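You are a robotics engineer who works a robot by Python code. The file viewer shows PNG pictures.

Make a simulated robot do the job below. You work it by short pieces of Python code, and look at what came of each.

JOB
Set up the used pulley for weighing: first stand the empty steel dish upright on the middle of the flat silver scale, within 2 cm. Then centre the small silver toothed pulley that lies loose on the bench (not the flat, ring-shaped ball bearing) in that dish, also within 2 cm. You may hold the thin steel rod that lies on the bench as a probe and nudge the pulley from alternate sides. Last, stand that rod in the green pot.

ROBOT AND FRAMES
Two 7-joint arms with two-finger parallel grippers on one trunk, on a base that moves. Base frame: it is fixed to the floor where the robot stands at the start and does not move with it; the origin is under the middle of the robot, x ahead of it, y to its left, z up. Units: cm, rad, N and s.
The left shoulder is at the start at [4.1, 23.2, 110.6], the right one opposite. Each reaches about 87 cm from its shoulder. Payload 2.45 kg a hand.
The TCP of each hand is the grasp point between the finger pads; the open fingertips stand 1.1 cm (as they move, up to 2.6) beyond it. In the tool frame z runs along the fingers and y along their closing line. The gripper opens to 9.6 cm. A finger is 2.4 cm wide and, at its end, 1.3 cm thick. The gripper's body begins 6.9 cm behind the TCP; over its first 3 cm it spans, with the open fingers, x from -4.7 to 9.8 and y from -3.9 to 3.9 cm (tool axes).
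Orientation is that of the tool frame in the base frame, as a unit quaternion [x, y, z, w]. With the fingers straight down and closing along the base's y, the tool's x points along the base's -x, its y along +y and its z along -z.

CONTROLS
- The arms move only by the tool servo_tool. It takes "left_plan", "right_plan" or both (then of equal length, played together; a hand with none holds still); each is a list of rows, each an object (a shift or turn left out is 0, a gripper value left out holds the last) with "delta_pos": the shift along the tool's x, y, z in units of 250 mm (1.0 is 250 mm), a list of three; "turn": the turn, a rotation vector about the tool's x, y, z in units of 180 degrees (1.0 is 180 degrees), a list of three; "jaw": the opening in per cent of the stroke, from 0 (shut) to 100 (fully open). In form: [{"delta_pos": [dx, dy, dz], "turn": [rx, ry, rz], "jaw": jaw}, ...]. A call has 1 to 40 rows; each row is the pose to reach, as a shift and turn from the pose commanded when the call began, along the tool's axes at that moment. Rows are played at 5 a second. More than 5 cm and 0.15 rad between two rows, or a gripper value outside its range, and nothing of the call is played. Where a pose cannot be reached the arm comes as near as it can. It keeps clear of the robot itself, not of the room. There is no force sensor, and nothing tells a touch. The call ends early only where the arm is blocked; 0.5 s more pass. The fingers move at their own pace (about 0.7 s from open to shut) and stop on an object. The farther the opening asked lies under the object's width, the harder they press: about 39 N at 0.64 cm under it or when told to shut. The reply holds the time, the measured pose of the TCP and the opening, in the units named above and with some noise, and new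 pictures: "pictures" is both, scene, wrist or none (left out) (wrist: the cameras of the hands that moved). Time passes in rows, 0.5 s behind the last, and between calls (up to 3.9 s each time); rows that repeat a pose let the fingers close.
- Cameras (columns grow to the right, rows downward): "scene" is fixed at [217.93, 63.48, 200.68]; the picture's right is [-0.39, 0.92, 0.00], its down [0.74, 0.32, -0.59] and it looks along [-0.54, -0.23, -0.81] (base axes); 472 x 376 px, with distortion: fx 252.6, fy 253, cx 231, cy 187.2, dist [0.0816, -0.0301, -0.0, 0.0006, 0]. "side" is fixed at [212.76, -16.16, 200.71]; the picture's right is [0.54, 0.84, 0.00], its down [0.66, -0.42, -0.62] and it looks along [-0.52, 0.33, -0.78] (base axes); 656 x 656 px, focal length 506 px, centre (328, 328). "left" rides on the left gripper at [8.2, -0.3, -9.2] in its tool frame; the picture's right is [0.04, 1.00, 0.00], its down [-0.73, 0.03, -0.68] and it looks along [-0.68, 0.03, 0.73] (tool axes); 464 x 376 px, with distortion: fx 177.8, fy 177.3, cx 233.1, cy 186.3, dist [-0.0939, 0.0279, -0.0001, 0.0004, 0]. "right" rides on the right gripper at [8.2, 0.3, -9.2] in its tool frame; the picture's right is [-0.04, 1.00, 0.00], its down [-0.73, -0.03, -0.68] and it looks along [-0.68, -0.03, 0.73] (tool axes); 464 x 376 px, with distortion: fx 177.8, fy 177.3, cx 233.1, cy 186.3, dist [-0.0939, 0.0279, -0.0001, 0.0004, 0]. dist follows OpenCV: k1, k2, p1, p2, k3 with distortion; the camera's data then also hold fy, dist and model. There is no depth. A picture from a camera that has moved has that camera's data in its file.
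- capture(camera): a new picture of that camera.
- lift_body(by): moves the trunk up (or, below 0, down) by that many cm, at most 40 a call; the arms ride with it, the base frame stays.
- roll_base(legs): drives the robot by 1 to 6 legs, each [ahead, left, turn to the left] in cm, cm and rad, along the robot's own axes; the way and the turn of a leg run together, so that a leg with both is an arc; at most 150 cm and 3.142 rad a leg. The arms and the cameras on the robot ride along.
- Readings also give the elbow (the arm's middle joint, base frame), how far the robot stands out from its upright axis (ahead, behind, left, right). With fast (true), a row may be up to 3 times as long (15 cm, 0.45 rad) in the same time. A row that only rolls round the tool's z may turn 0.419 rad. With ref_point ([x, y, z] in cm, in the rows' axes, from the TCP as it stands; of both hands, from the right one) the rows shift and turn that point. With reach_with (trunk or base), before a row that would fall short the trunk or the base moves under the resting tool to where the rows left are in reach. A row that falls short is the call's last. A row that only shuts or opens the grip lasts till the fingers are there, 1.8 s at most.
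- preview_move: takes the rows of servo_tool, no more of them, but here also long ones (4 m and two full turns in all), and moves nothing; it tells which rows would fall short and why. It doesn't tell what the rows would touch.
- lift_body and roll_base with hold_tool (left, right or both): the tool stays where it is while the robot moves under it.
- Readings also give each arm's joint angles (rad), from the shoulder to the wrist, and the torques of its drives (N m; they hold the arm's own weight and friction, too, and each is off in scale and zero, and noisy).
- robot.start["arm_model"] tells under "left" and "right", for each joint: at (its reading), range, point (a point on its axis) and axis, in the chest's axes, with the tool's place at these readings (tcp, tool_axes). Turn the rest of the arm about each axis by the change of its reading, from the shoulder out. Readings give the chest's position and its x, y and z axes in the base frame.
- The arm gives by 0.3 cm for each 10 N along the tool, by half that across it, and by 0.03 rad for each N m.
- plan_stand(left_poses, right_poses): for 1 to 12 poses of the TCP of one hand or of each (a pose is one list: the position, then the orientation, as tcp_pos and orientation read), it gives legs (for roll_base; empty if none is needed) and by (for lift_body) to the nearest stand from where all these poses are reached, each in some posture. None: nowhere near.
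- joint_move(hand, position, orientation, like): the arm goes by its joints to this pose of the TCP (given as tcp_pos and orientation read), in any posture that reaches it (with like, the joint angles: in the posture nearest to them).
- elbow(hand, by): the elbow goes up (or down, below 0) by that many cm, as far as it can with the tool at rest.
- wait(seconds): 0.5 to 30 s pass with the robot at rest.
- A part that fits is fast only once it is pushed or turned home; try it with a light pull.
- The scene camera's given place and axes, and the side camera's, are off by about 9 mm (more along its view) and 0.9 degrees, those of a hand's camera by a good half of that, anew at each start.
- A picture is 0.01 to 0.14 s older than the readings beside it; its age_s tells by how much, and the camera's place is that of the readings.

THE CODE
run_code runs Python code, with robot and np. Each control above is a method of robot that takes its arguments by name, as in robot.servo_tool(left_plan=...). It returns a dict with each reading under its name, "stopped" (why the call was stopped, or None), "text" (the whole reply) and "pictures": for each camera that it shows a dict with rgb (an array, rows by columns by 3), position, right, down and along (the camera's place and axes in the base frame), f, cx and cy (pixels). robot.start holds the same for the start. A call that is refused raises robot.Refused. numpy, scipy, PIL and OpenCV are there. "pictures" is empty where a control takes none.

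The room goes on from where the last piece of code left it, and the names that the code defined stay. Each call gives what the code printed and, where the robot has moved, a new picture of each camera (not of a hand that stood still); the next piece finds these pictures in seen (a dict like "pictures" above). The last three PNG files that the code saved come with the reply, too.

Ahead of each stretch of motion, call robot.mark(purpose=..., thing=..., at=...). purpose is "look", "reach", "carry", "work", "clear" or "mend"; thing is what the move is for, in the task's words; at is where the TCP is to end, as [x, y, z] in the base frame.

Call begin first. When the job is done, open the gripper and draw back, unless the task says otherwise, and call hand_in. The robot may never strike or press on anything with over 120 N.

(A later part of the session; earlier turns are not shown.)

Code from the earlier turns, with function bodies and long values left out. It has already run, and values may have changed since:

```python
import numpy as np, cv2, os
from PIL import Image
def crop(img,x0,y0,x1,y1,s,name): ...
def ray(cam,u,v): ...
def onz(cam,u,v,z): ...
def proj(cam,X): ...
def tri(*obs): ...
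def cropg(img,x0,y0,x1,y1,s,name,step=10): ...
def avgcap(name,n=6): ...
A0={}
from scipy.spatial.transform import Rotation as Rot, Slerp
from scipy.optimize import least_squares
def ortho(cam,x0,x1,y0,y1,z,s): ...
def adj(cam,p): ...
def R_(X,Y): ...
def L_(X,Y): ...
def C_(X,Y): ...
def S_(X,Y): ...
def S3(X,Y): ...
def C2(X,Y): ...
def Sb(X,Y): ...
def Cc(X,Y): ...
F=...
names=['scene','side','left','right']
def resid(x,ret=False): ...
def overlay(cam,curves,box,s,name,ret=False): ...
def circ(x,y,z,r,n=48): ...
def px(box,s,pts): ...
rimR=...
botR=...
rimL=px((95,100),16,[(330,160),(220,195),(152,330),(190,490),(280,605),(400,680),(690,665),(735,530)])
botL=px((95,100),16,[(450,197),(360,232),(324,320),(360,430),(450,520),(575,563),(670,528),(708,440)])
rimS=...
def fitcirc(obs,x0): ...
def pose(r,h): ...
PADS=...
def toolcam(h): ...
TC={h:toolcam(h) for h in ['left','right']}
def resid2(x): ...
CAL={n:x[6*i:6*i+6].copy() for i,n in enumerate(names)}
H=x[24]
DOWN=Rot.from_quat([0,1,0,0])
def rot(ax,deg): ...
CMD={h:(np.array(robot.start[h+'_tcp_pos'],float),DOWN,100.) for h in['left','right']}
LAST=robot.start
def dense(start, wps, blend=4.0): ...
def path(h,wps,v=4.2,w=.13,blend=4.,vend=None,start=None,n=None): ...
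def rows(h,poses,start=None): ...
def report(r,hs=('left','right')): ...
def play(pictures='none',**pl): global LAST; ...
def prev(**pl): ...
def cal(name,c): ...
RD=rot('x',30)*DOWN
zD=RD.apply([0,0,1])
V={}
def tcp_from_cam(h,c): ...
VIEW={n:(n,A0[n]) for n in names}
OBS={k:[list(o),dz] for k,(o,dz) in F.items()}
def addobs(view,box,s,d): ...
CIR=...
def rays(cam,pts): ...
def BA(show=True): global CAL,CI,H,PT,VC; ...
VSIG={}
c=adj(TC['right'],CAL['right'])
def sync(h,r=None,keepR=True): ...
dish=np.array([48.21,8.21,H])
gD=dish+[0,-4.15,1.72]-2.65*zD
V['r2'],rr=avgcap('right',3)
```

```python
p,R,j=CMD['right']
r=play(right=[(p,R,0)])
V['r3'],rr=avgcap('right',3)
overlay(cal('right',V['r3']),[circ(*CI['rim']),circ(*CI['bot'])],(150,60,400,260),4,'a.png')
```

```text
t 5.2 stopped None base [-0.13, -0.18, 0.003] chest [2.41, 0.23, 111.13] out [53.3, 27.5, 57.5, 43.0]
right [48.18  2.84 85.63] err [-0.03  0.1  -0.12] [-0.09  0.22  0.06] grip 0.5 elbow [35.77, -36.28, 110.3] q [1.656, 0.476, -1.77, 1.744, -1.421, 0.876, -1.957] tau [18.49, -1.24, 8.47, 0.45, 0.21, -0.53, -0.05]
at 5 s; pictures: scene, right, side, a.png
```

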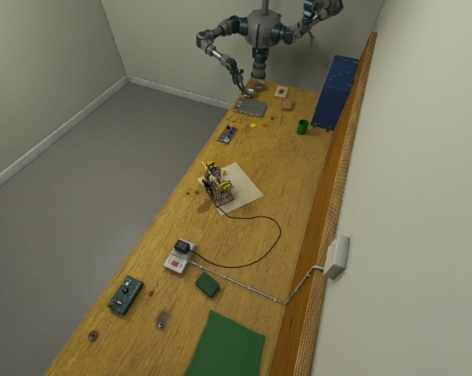

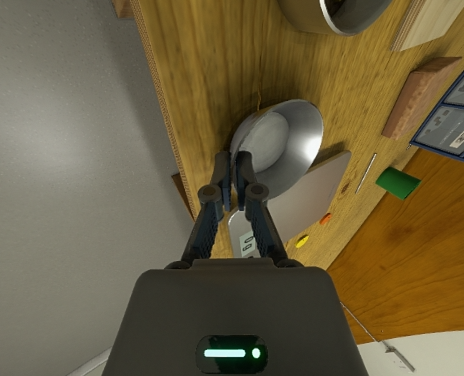

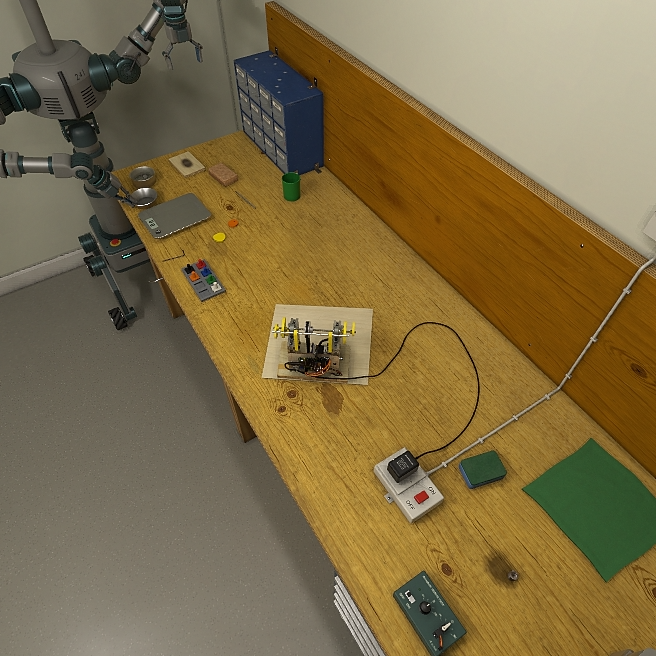

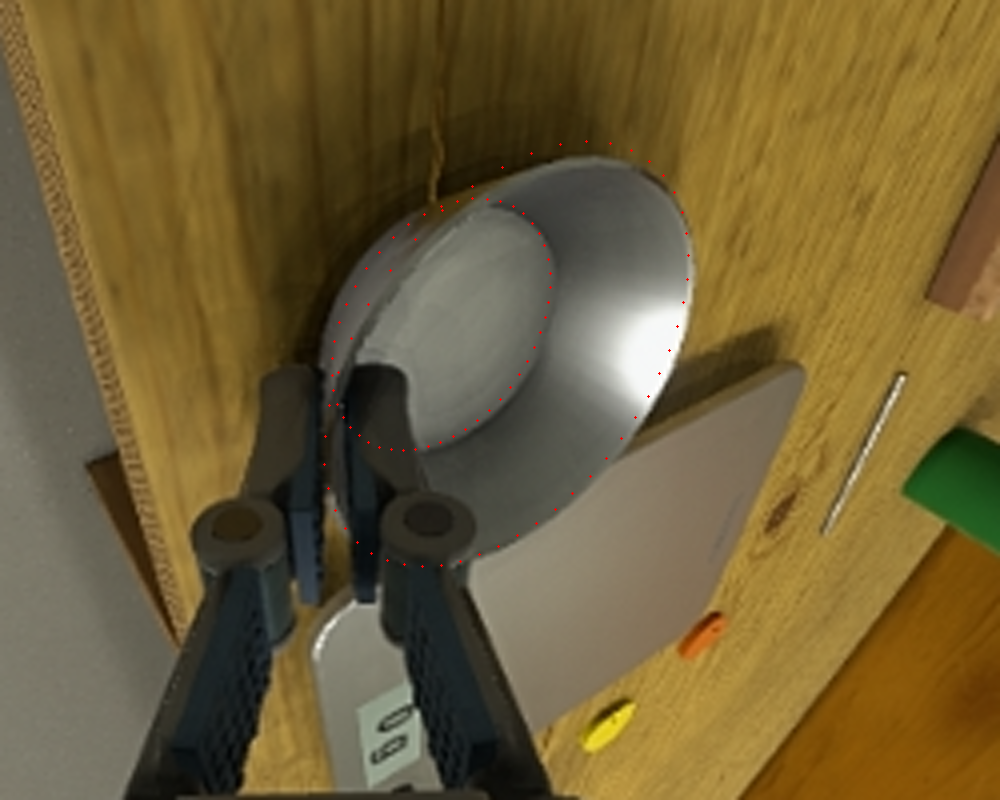

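```python
zs=83.63
o=ortho(VC['right'],50,75,0,30,zs,20); g=o.astype(float)
m=((g[...,2]>0.7*g[...,0])&(g.mean(2)>70)).astype(np.uint8); m[:62]=0; m[:,:40]=0; m[425:]=0; m[412:,340:]=0; m[:75,:260]=0
m=cv2.morphologyEx(m,cv2.MORPH_OPEN,np.ones((9,9)))
cn=max(cv2.findContours(m,cv2.RETR_EXTERNAL,cv2.CHAIN_APPROX_NONE)[0],key=cv2.contourArea)
(cy_,cx_),(w_,h_),a_=cv2.minAreaRect(cn); print('scale',50+cx_/20,cy_/20,w_/20,h_/20,a_)
scale=np.array([50+cx_/20,cy_/20,zs])
assert np.linalg.norm(scale[:2]-[62.1,14.1])<.5
pg=pose(LAST,'right')[0]; dishheld=np.array([48.5,8.25,H]); offD=pg-dishheld
tD=scale+offD; print(tD)
sync('right')
robot.mark(purpose='carry',thing='empty steel dish',at=[float(a) for a in tD])
r=play(right=path('right',[(pg+[0,0,6.5],RD,0),(tD+[0,0,5],RD,0),(tD+[0,0,1.2],RD,0)],v=3.5,blend=3))
V['r4'],rr=avgcap('right',3)
d_=pose(r,'right')[0]-offD
overlay(cal('right',V['r4']),[circ(*d_[:2],d_[2]+3,5),circ(*d_[:2],d_[2]+.24,3.27),[PT['tare'],PT['knot'],PT['rod0'],PT['rod1']]],(150,20,400,260),4,'a.png')
```

```text
scale 62.09253921508789 13.994021606445312 16.974578857421875 21.838702392578124 86.89271545410156
[61.77253922  8.58402161 87.52692579]
t 7.8 stopped None base [-0.13, -0.18, 0.003] chest [2.55, 0.26, 110.75] out [67.4, 27.5, 57.5, 30.6]
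right [61.96  8.83 88.6 ] err [ 0.19  0.25 -0.13] [-0.09  0.33  0.09] grip 0.4 elbow [38.67, -23.79, 109.03] q [1.628, 0.103, -1.625, 0.956, -1.196, 1.119, -2.388] tau [22.82, -0.79, 7.37, 0.3, 0.49, -0.63, -0.12]
at 8 s; pictures: scene, right, side, a.png
```

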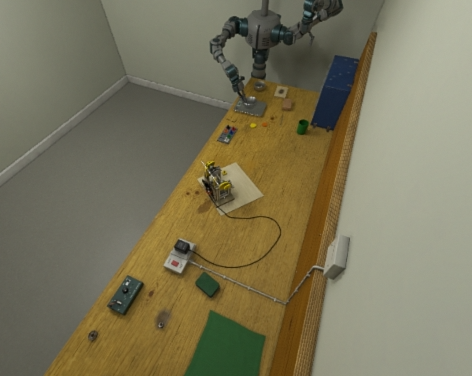

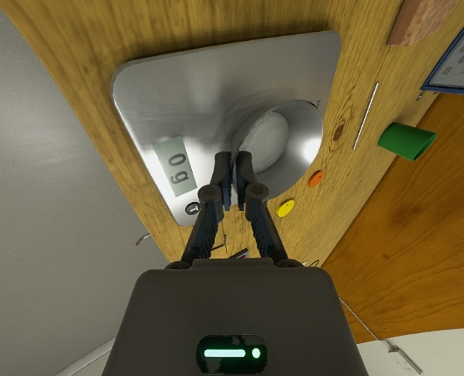

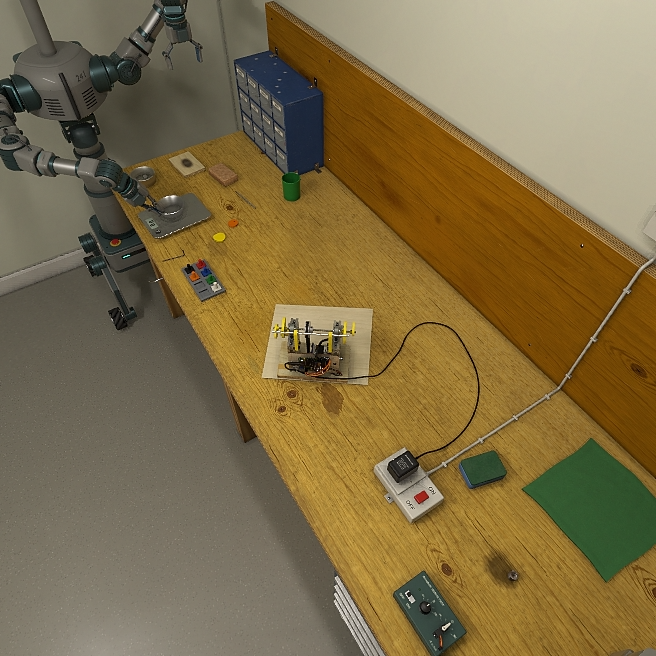

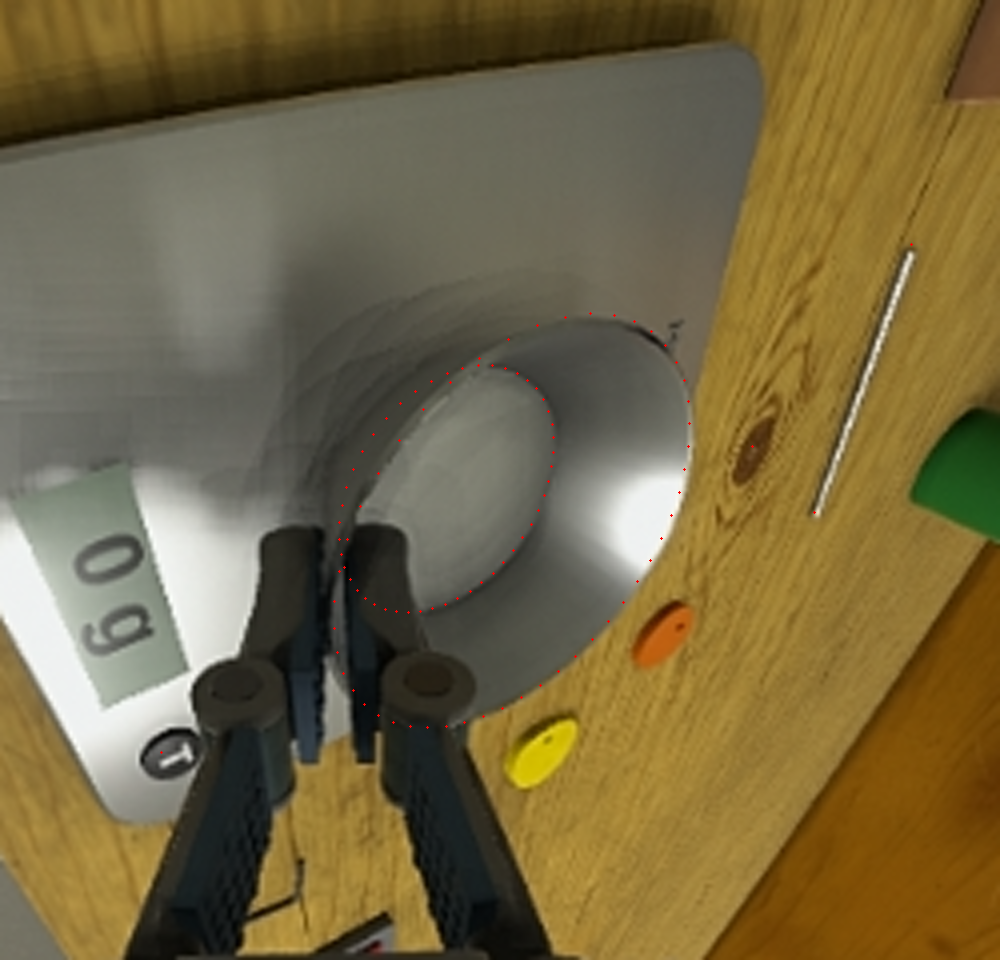

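```python
VIEW['r4']=('right',V['r4']); VIEW['r2']=('right',V['r2'])
addobs('r4',(150,20),4,{'knot':(754,451),'orange':(664,634),'yellow':(543,752),'rod0':(911,250),'rod1':(816,516),'tare':(170,754)})
addobs('r2',(150,60),4,{'knot':(781,515),'orange':(704,636),'yellow':(608,726),'rod0':(902,373),'rod1':(825,532)})
addobs('r4',(150,20),4,{'lcdA':(10,497),'lcdB':(129,464),'lcdC':(189,671),'lcdD':(107,708)})
addobs('r2',(150,60),4,{'lcdA':(357,710),'lcdB':(419,676)})
addobs('right',(220,0),5,{'lcdA':(175,634),'lcdB':(218,632),'lcdC':(218,729),'lcdD':(177,731)})
BA(['knot','rod0','rod1','potrim','tare','lcd','lcdA','lcdB','lcdC','lcdD','pulley'])
zs=np.mean([PT[k][2] for k in['lcdA','lcdB','lcdC','lcdD']]); print(zs)
Image.fromarray(np.hstack([ortho(VC[v],50,75,0,30,zs,20) for v in['right','r4']])).save('a.png')
```

```text
scene [ 0.    0.26 -0.28] [0.2  0.64 0.05]
side [-0.14 -0.12  0.13] [-0.27  0.05 -0.36]
left [ 0.23 -0.07  0.27] [-0.04  0.1   0.01]
right [ 0.    0.11 -0.73] [ 0.11  0.07 -0.  ]
H 81.74 0.16 cost 35.4 367
left [-0.    0.01 -0.01] [-0.05  0.   -0.01]
right [ 0.05  0.01 -0.  ] [-0.04  0.16  0.01]
r1 [-0.   -0.    0.05] [ 0.03 -0.07 -0.03]
r4 [-0.1  -0.01 -0.1 ] [ 0.09  0.   -0.05]
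r2 [0.01 0.   0.02] [-0.07 -0.04  0.04]
knot [67.01 33.2  81.74] [0.17 0.16 0.16]
rod0 [59.71 39.19 81.96] [0.17 0.16 0.16]
rod1 [72.51 41.09 81.99] [0.2  0.18 0.16]
potrim [72.9  56.14 89.67] [0.24 0.21 0.2 ]
tare [68.02  5.94 83.67] [0.18 0.11 0.17]
lcd [62.38  5.66 83.57] [0.19 0.15 0.22]
pulley [212.51  31.09  83.06] [0.43 0.43 0.46]
lcdA [59.65  4.4  83.55] [0.15 0.1  0.18]
lcdB [59.68  6.81 83.52] [0.15 0.11 0.18]
lcdC [65.24  6.97 83.88] [0.52 0.17 0.61]
lcdD [65.2   4.75 84.09] [0.5  0.12 0.59]
rim [48.23  8.29 84.69  5.02]
bot [48.26  8.28 81.96  3.27]
83.76129395645393
at 8 s; pictures: a.png
```

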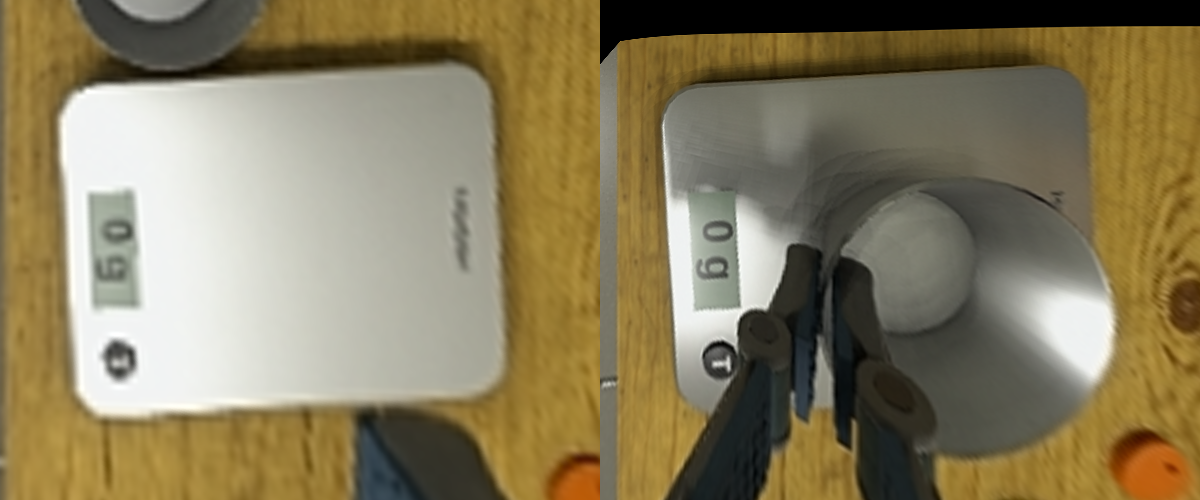

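```python
zs=83.57; scale=np.array([62.1,14.15,zs]); sync('right')
p=CMD['right'][0]
r=play(right=path('right',[(np.array([61.8,8.72,87.45]),RD,0)],v=1.))
cropg(avgcap('right',2)[0]['rgb'],110,20,400,260,3,'a.png')
```

```text
t 8.9 stopped None base [-0.13, -0.18, 0.003] chest [2.54, 0.25, 110.75] out [67.2, 27.5, 57.5, 30.8]
right [61.65  8.62 87.52] err [-0.15 -0.1   0.07] [-0.09  0.22  0.06] grip 0.4 elbow [38.71, -23.81, 108.6] q [1.613, 0.108, -1.63, 0.969, -1.204, 1.1, -2.386] tau [23.38, -1.45, 7.95, -0.56, 0.65, -0.4, -0.18]
at 9 s; pictures: scene, right, side, a.png
```

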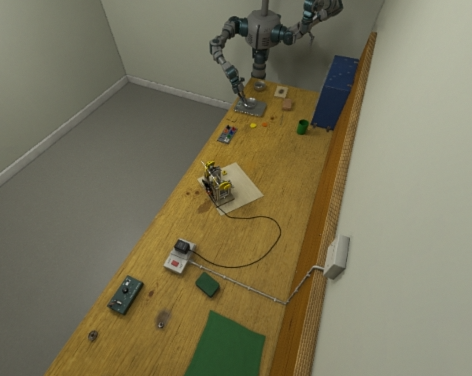

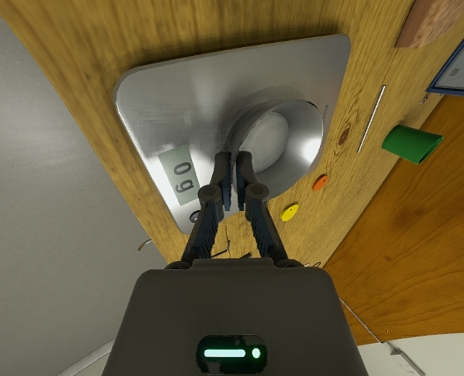

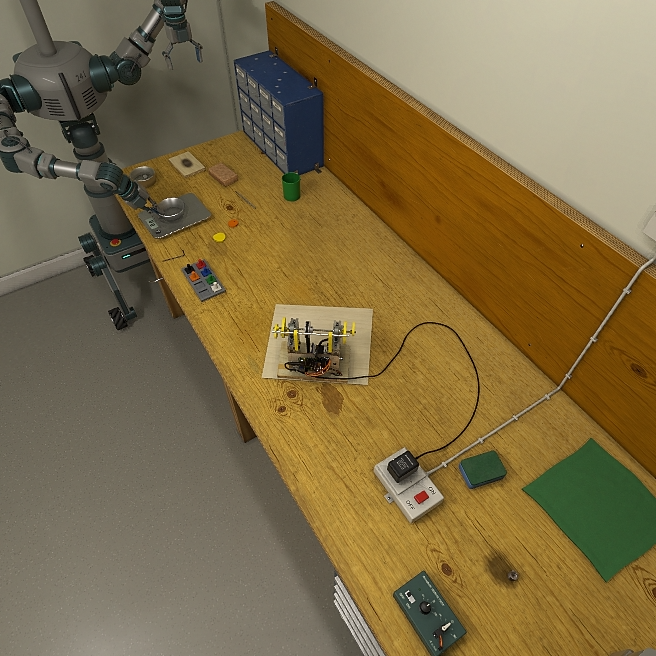

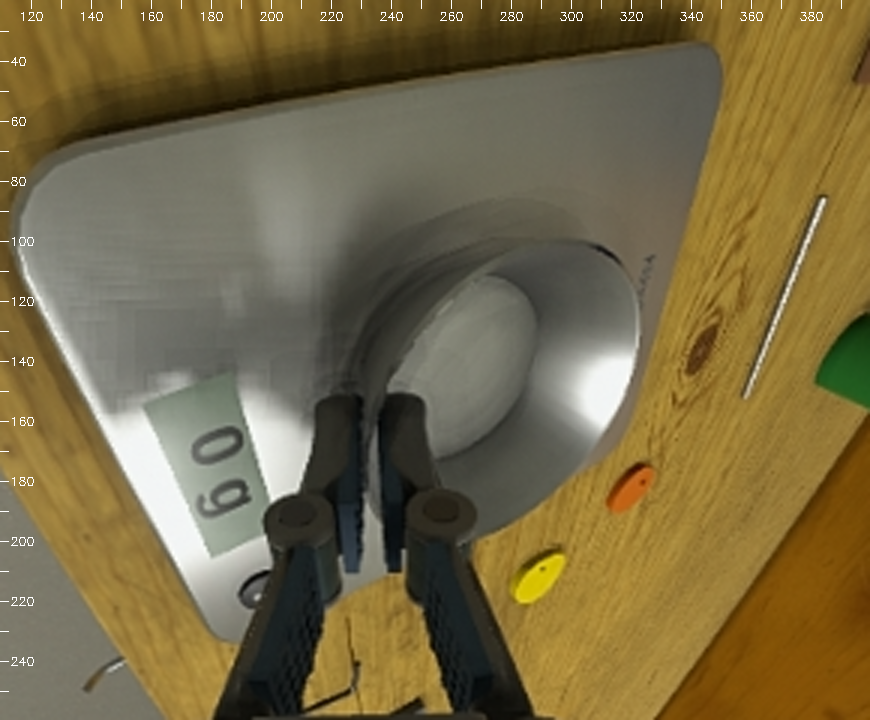

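```python
p=CMD['right'][0]
r=play(right=[(p+[0.03,0.03,-.2],RD,0)])
cropg(avgcap('right',2)[0]['rgb'],110,20,400,260,3,'a.png')
```

```text
t 9.3 stopped None base [-0.13, -0.18, 0.003] chest [2.53, 0.25, 110.75] out [67.1, 27.5, 57.5, 30.8]
right [61.59  8.65 87.36] err [-0.24 -0.1   0.11] [-0.09  0.22  0.06] grip 0.4 elbow [38.27, -24.11, 108.33] q [1.611, 0.108, -1.632, 0.97, -1.206, 1.098, -2.386] tau [21.06, -1.13, 7.89, 1.21, 0.43, -0.47, -0.21]
at 9 s; pictures: scene, side, a.png
```

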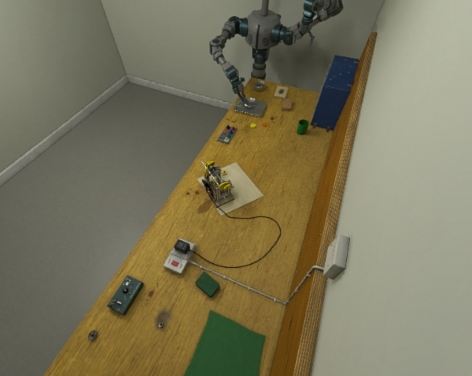

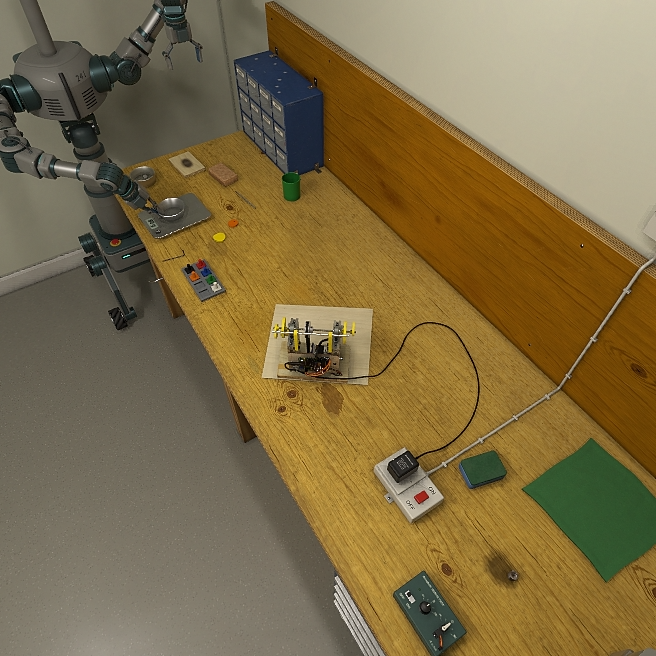

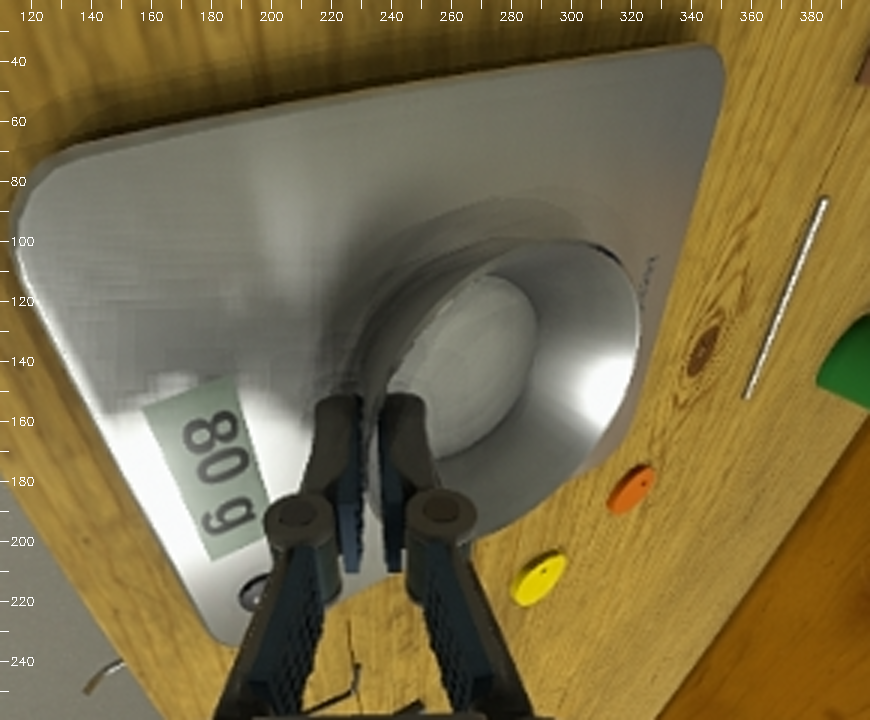

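```python
park=np.array([40,-12,112.])
robot.mark(purpose='clear',thing='empty steel dish',at=[float(a) for a in park])
p=CMD['right'][0]
r=play(right=[(p,RD,21)])
r=play(right=path('right',[(p-7*zD,RD,21),(park,DOWN,60)],v=4,blend=3))
V['r5'],rr=avgcap('right',3)
c=cal('right',V['r5'])
overlay(c,[circ(*scale[:2],zs+3,5),circ(*scale[:2],zs+.24,3.27)],(230,80,430,260),5,'a.png')
c=cal('side',avgcap('side',3)[0])
overlay(c,[circ(*scale[:2],zs+3,5,24)],(120,170,230,250),8,'b.png')
```

```text
t 10.0 stopped None base [-0.13, -0.18, 0.003] chest [2.53, 0.26, 110.75] out [67.2, 27.5, 57.5, 30.8]
right [61.61  8.67 87.26] err [-0.22 -0.08  0.01] [-0.09  0.22  0.06] grip 1.98 elbow [38.78, -23.85, 108.76] q [1.607, 0.106, -1.632, 0.967, -1.208, 1.098, -2.388] tau [23.02, -1.04, 7.37, 0.0, 0.65, -0.4, -0.17]
t 13.1 stopped None base [-0.13, -0.18, 0.003] chest [2.24, 0.1, 111.17] out [44.5, 27.5, 57.5, 48.0]
right [ 39.87 -12.23 112.02] err [-0.13 -0.23  0.02] [ 0.34 -0.   -0.34] grip 5.78 elbow [28.13, -42.04, 127.1] q [2.258, 0.656, -1.62, 1.92, -1.023, 1.695, -1.848] tau [15.28, -2.86, 7.32, -4.07, 0.16, 0.01, -0.26]
at 13 s; pictures: scene, right, side, a.png, b.png
```

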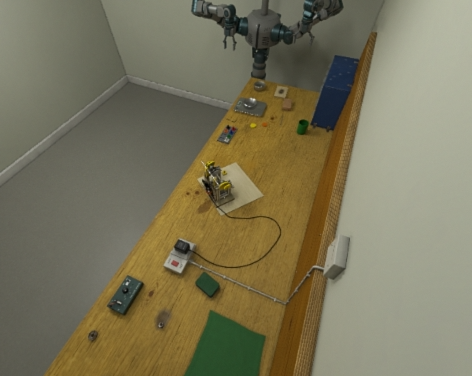

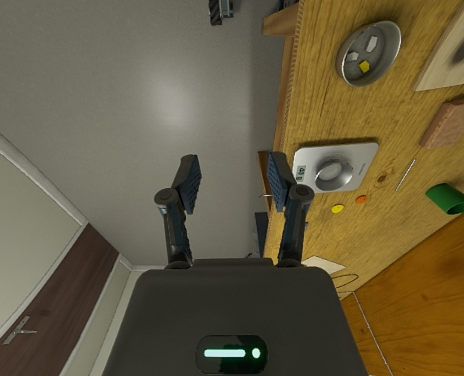

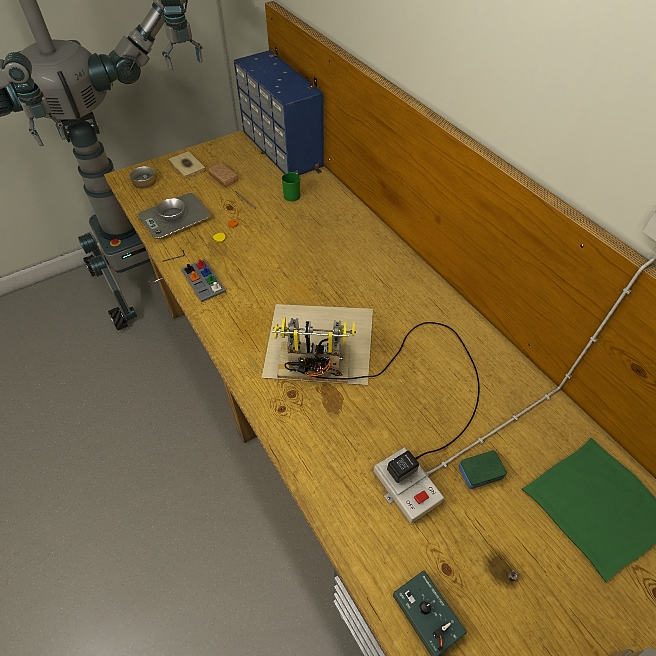

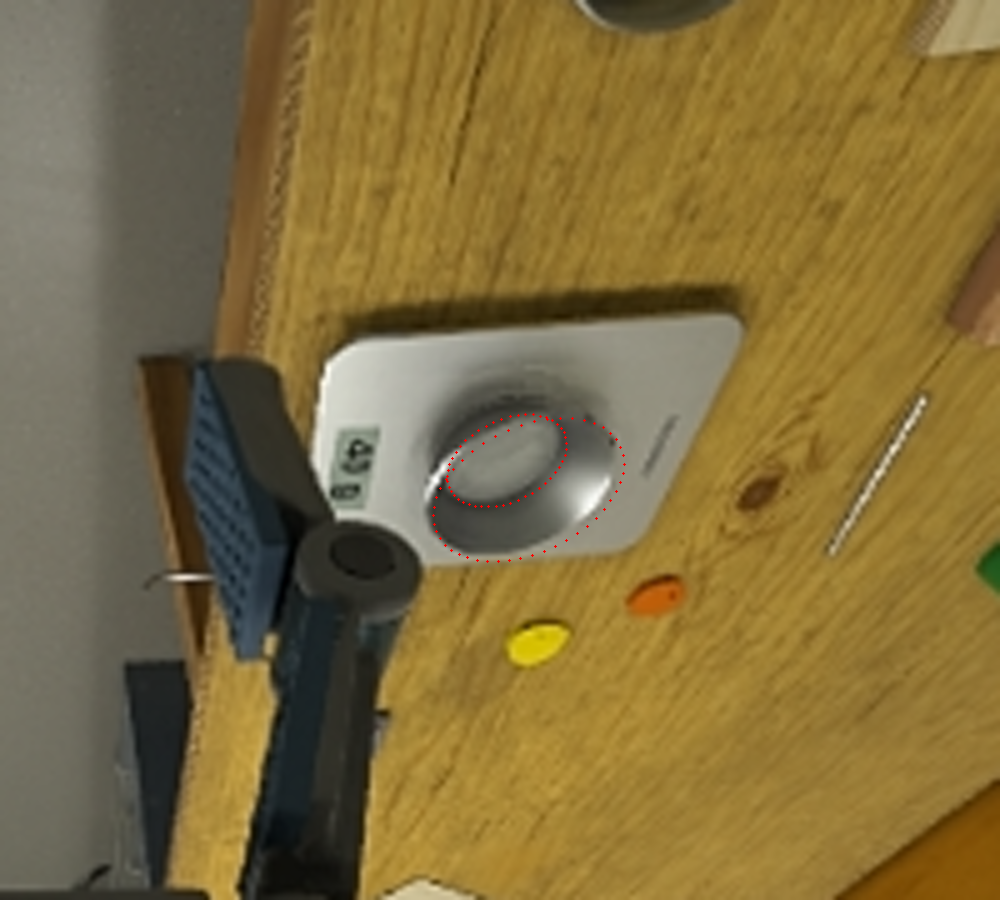

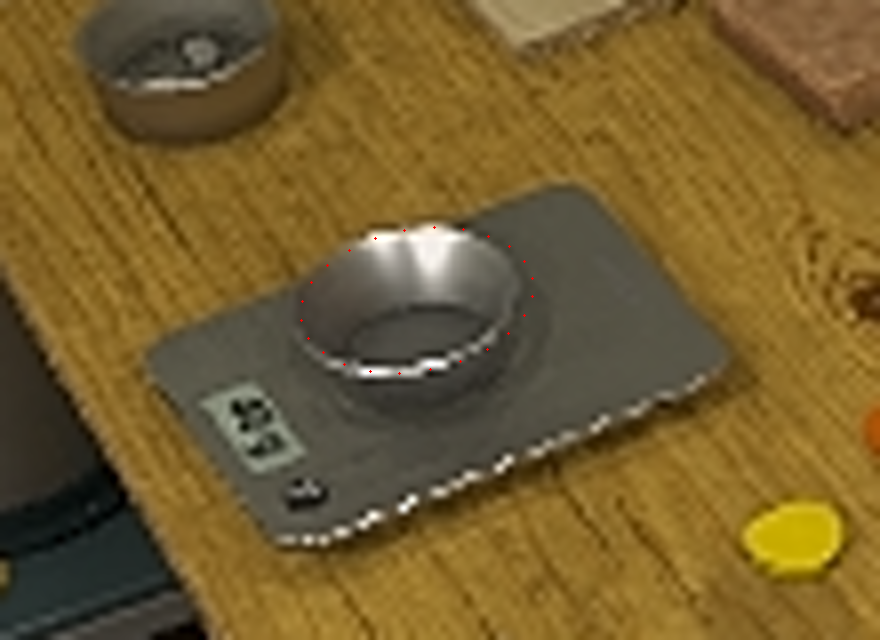

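```python
c=cal('right',V['r5'])
cropg(c['rgb'],195,0,315,60,8,'a.png',5)
cropg(c['rgb'],225,140,365,300,6,'b.png',5)
for nm,u,v,z in [('wheel front',215,25,6),('panel',263,18,0),('panel',263,35,0),('panel2',258,151,0),('cab',255,212,0)]: print(nm,onz(c,u,v,z).round(1))
print('machine top',tri((VC['side'],*px((130,250),3,[(432,245)])[0]),(VC['scene'],202,161.5)))
ims=[ortho(VC[n],180,250,-10,70,H,8) for n in['side','scene']]
Image.fromarray(np.hstack(ims)).save('c.png')
```

```text
wheel front [ 27.8 -20.2   6. ]
panel [25.9  4.4  0. ]
panel [32.9  4.8  0. ]
panel2 [106.3   5.1   0. ]
cab [182.5   5.7  -0. ]
machine top (array([139.11803741,  14.30129114,  99.45512531]), [0.02, 0.02])
at 13 s; pictures: a.png, b.png, c.png
```

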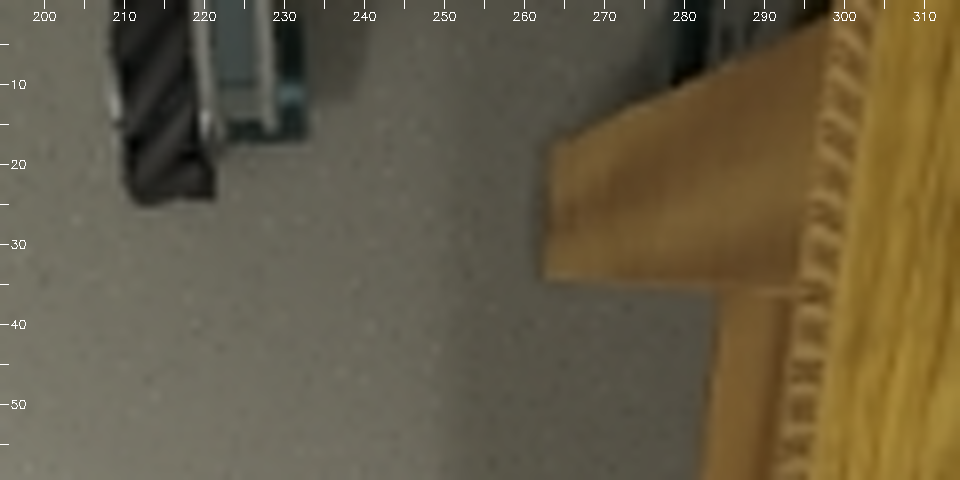

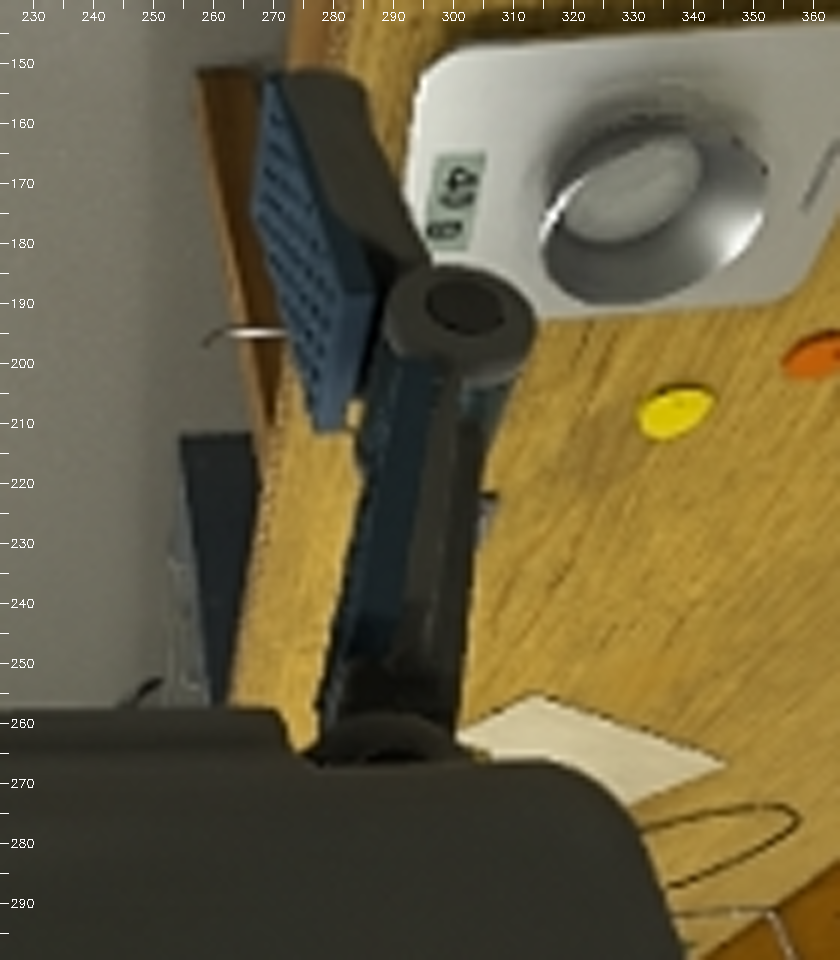

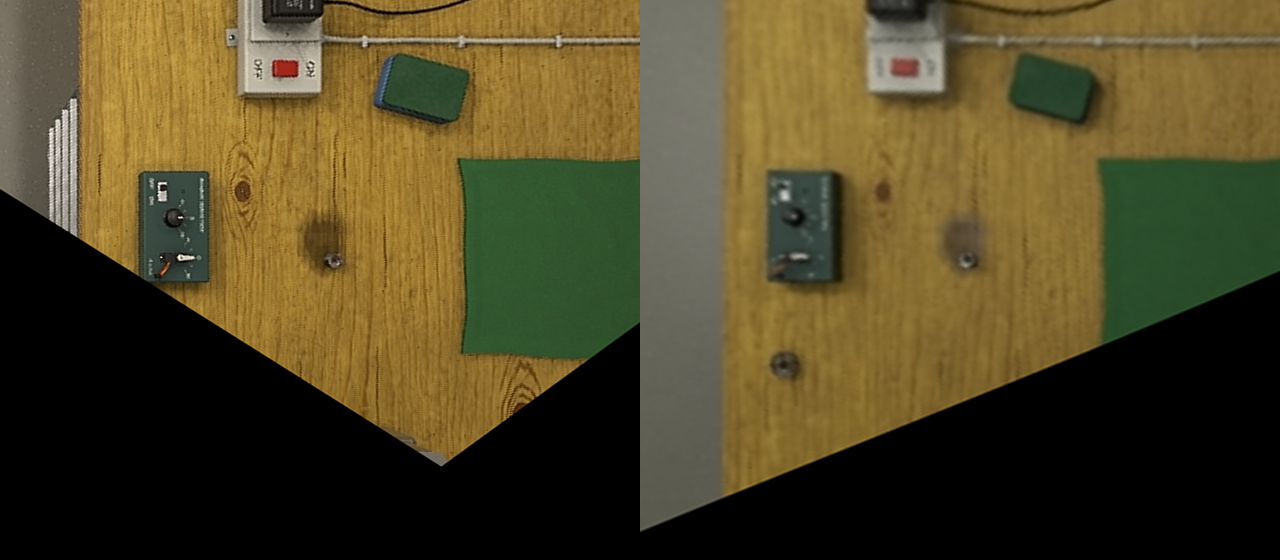

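```python
VIEW['r5']=('right',V['r5'])
addobs('r5',(230,80),5,{'knot':(759,493),'orange':(657,596),'yellow':(539,643),'rod0':(925,397),'rod1':(831,553)})
addobs('r5',(225,140),6,{'sheet1':(538,694),'sheet2':(726,763)})
addobs('r5',(195,0),8,{'foot':(545,279)}); addobs('side',(60,190),7,{'foot':(802,899)})
addobs('r5',(225,140),6,{'foot2':(197,68)}); addobs('side',(200,360),8,{'foot2':(303,578)})
BA(['knot','foot','foot2','pulley','corner'])
OBS.pop('foot2')
def wheel(x,y,r,w):
    t=np.linspace(0,2*np.pi,28,endpoint=False)
    return np.vstack([np.stack([x+r*np.cos(t),np.full(28,y+s*w/2),r+r*np.sin(t)],1) for s in(-1,1)])
def seg(a,b,n=30): return np.linspace(a,b,n)
cur=[wheel(22.3-.13,-20.4,5.1,4.6),wheel(-22.3-.13,-20.5,5.1,4.6),seg([-30.5,-70,0],[-30.5,0,0]),seg([26,4.5,0],[26,4.5,70]),seg([33,4.5,0],[33,4.5,70])]
overlay(VC['side'],cur,(50,200,190,340),8,'a.png')
overlay(VC['r5'],cur,(195,0,315,60),8,'b.png')
g=(np.clip((VC['side']['rgb']/255.)**0.6,0,1)*255).astype(np.uint8)
cropg(g,60,205,150,340,8,'c.png',5)
```

```text
scene [-0.03  0.31 -0.25] [0.22 0.64 0.08]
side [-0.04 -0.15  0.15] [-0.29  0.   -0.31]
left [ 0.24 -0.07  0.27] [-0.04  0.09  0.01]
right [ 0.    0.1  -0.73] [0.11 0.09 0.04]
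H 81.76 0.15 cost 38.0 395
left [-0.    0.01 -0.01] [-0.05 -0.   -0.01]
right [ 0.05  0.01 -0.  ] [-0.04  0.13 -0.  ]
r1 [ 0.   -0.    0.05] [ 0.03 -0.09 -0.03]
r4 [-0.11 -0.01 -0.1 ] [ 0.09 -0.   -0.05]
r2 [0.01 0.   0.02] [-0.07 -0.05  0.04]
r5 [ 0. -0. -0.] [-0.    0.04  0.04]
knot [67.   33.18 81.76] [0.17 0.16 0.16]
corner [22.57  0.51 81.76] [0.42 0.22 0.17]
pulley [212.5   31.02  83.1 ] [0.43 0.41 0.46]
foot [32.67  4.98  0.13] [0.35 0.36 0.68]
foot2 [106.8    4.71  -0.98] [0.37 0.39 0.63]
rim [48.22  8.27 84.71  5.02]
bot [48.25  8.27 81.98  3.27]
at 13 s; pictures: a.png, b.png, c.png
```

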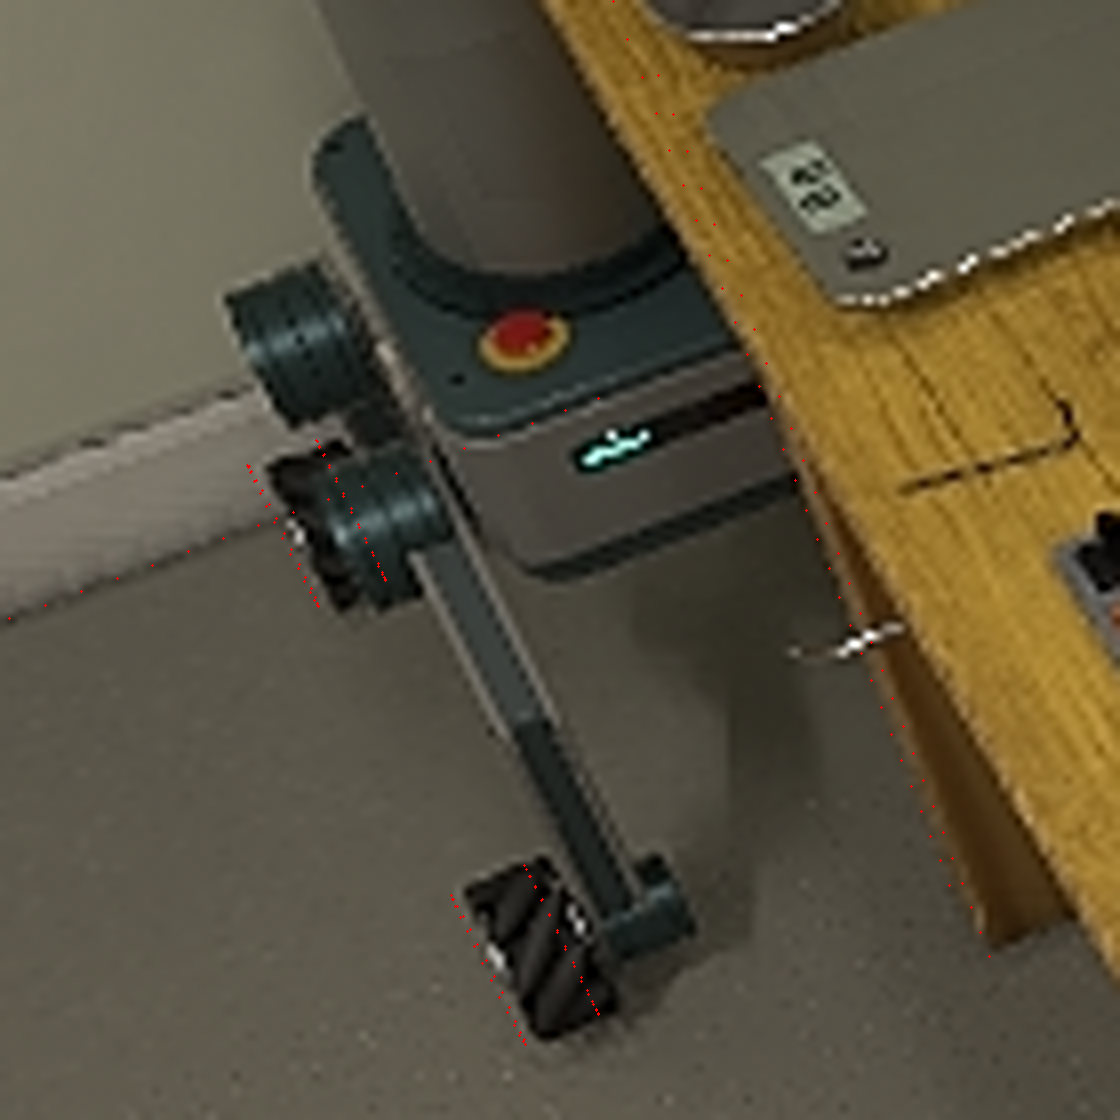

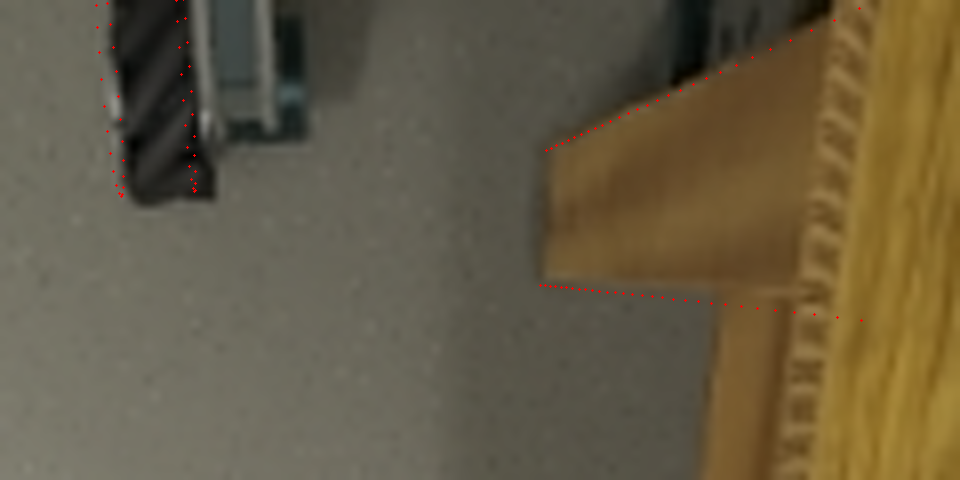

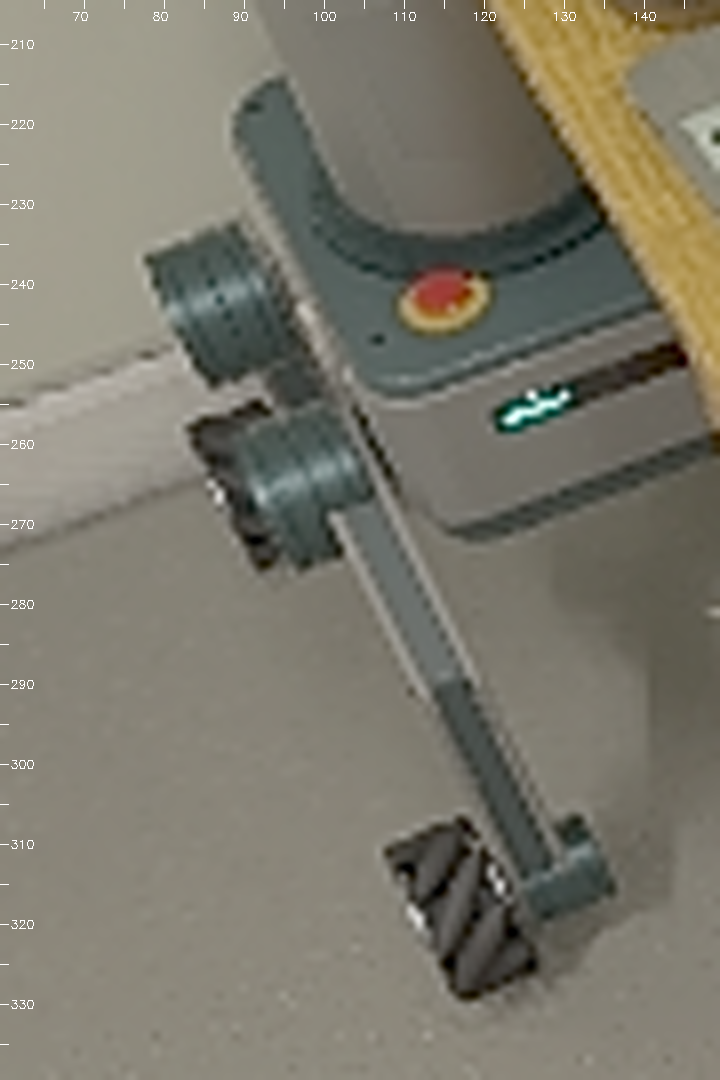

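```python
cs=VC['side']
s=least_squares(lambda q:(proj(cs,[[q[0]-.13,-q[1]-.18,q[2]],[-q[0]-.13,-q[1]-.18,q[2]]])-[[106.5,255.7],[87,216.5]]).ravel(),[15,12,40]); print('body l,w,z',s.x.round(1),s.fun.round(1))
for u,v in [(81,175),(112,168),(74,152),(104,147)]:
    o,d=ray(cs,u,v); t=-(o[:2]@d[:2])/(d[:2]@d[:2]); X=o+d*t; print('column',np.linalg.norm(X[:2]).round(1),X[2].round(1))
def rect(x0,x1,y0,y1,st=1.):
    xs=np.linspace(x0,x1,int((x1-x0)/st)+2); ys=np.linspace(y0,y1,int((y1-y0)/st)+2)
    return np.vstack([np.c_[xs,np.full_like(xs,y0)],np.c_[xs,np.full_like(xs,y1)],np.c_[np.full_like(ys,x0),ys],np.c_[np.full_like(ys,x1),ys]])
bl,bw=s.x[0]+.5,s.x[1]+.5
q=np.vstack([rect(17.3,27.5,17,22),rect(19.5,25,11.3,17),rect(4,24,13.5,17),rect(3,15,12,21)])
FOOT=np.vstack([q*[sx,sy] for sx in(-1,1) for sy in(-1,1)]+[rect(-bl,bl,-bw,bw)])
def sdbox(Pp,b):
    c=np.array([b[0]+b[1],b[2]+b[3]])/2; hh=np.array([b[1]-b[0],b[3]-b[2]])/2; d=np.abs(Pp-c)-hh
    return np.linalg.norm(np.maximum(d,0),axis=-1)+np.minimum(d.max(-1),0)
def clear(p):
    c,s_=np.cos(p[2]),np.sin(p[2]); W=FOOT@np.array([[c,s_],[-s_,c]])+p[:2]
    return np.array([W[:,0].min()+30.5,sdbox(W,(26,32.9,4.6,12)).min(),sdbox(np.array(p[:2]),(22.4,300,.3,80))-10,sdbox(W,(106.3,113.3,4.6,80)).min(),sdbox(W,(182,260,-.5,60)).min()])
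def step(p,l,t=1.):
    a,b,th=np.array(l)*t
    if abs(th)<1e-6: d=np.array([a,b])
    else: d=np.array([a*np.sin(th)-b*(1-np.cos(th)),a*(1-np.cos(th))+b*np.sin(th)])/th
    c,s_=np.cos(p[2]),np.sin(p[2]); return np.array([p[0]+c*d[0]-s_*d[1],p[1]+s_*d[0]+c*d[1],p[2]+th])
def leg(p,g):
    th=g[2]-p[2]; a=-(p[2]+th/2); d=np.array(g[:2])-p[:2]; k=1 if abs(th)<1e-6 else (th/2)/np.sin(th/2)
    return [float(k*(np.cos(a)*d[0]-np.sin(a)*d[1])),float(k*(np.sin(a)*d[0]+np.cos(a)*d[1])),float(th)]
def sweep(p,goals,n=25):
    out=[]
    for g in goals:
        l=leg(p,g); out.append(np.array([clear(step(p,l,t)) for t in np.linspace(0,1,n)[1:]])); p=np.array(g,float)
    return out
p0=np.array(LAST['robot x, y, heading']); print('now',clear(p0).round(1))
from scipy.optimize import minimize
def obj(z):
    o=np.vstack(sweep(p0,[z[:3],z[3:6],[z[6],-48,z[7]]],14))[:,:3]
    return np.log(np.exp(-2*o).sum())/2+.3*abs(z[7]-z[5])+.5*z[5]
best=minimize(obj,[9,-6,.4,9,-18,.65,10,.65],method='Nelder-Mead',options={'maxfev':1500})
z=best.x; print(z.round(2))
for o in sweep(p0,[z[:3],z[3:6],[z[6],-48,z[7]]]): print(o.min(0).round(1))
def obj2(z):
    o=np.vstack(sweep(p0,[z[:3],[z[3],-48,z[4]]],25))[:,:3]
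    return np.log(np.exp(-2*o).sum())/2
b2=minimize(obj2,[10,-10,.55,9,.6],method='Nelder-Mead',options={'maxfev':800}); z2=b2.x; print(z2.round(2))
for o in sweep(p0,[z2[:3],[z2[3],-48,z2[4]]]): print(o.min(0).round(1))
```

```text
body l,w,z [16.1 11.  38.5] [ 0.3 -0.1 -0.3  0.1]
column 6.5 70.2
column 6.5 69.5
column 5.3 80.9
column 6.5 79.7
now [  2.8   1.2  12.5  79.  154.7]
[  5.7    5.8    0.29  10.35 -17.76   0.7   14.36   0.7 ]
[  2.8   0.9   6.7  69.  143.8]
[  2.6   2.7   6.4  64.5 137.4]
[  5.8   3.4  12.7  64.8 137.4]
[3.8000e+00 9.2300e+00 1.8000e-01 1.9876e+02 2.8300e+00]
[  2.8   1.    8.6  72.5 147.4]
[ 1.8  1.9  8.6 70.  18.3]
at 13 s; pictures: none, as the robot has not moved
```

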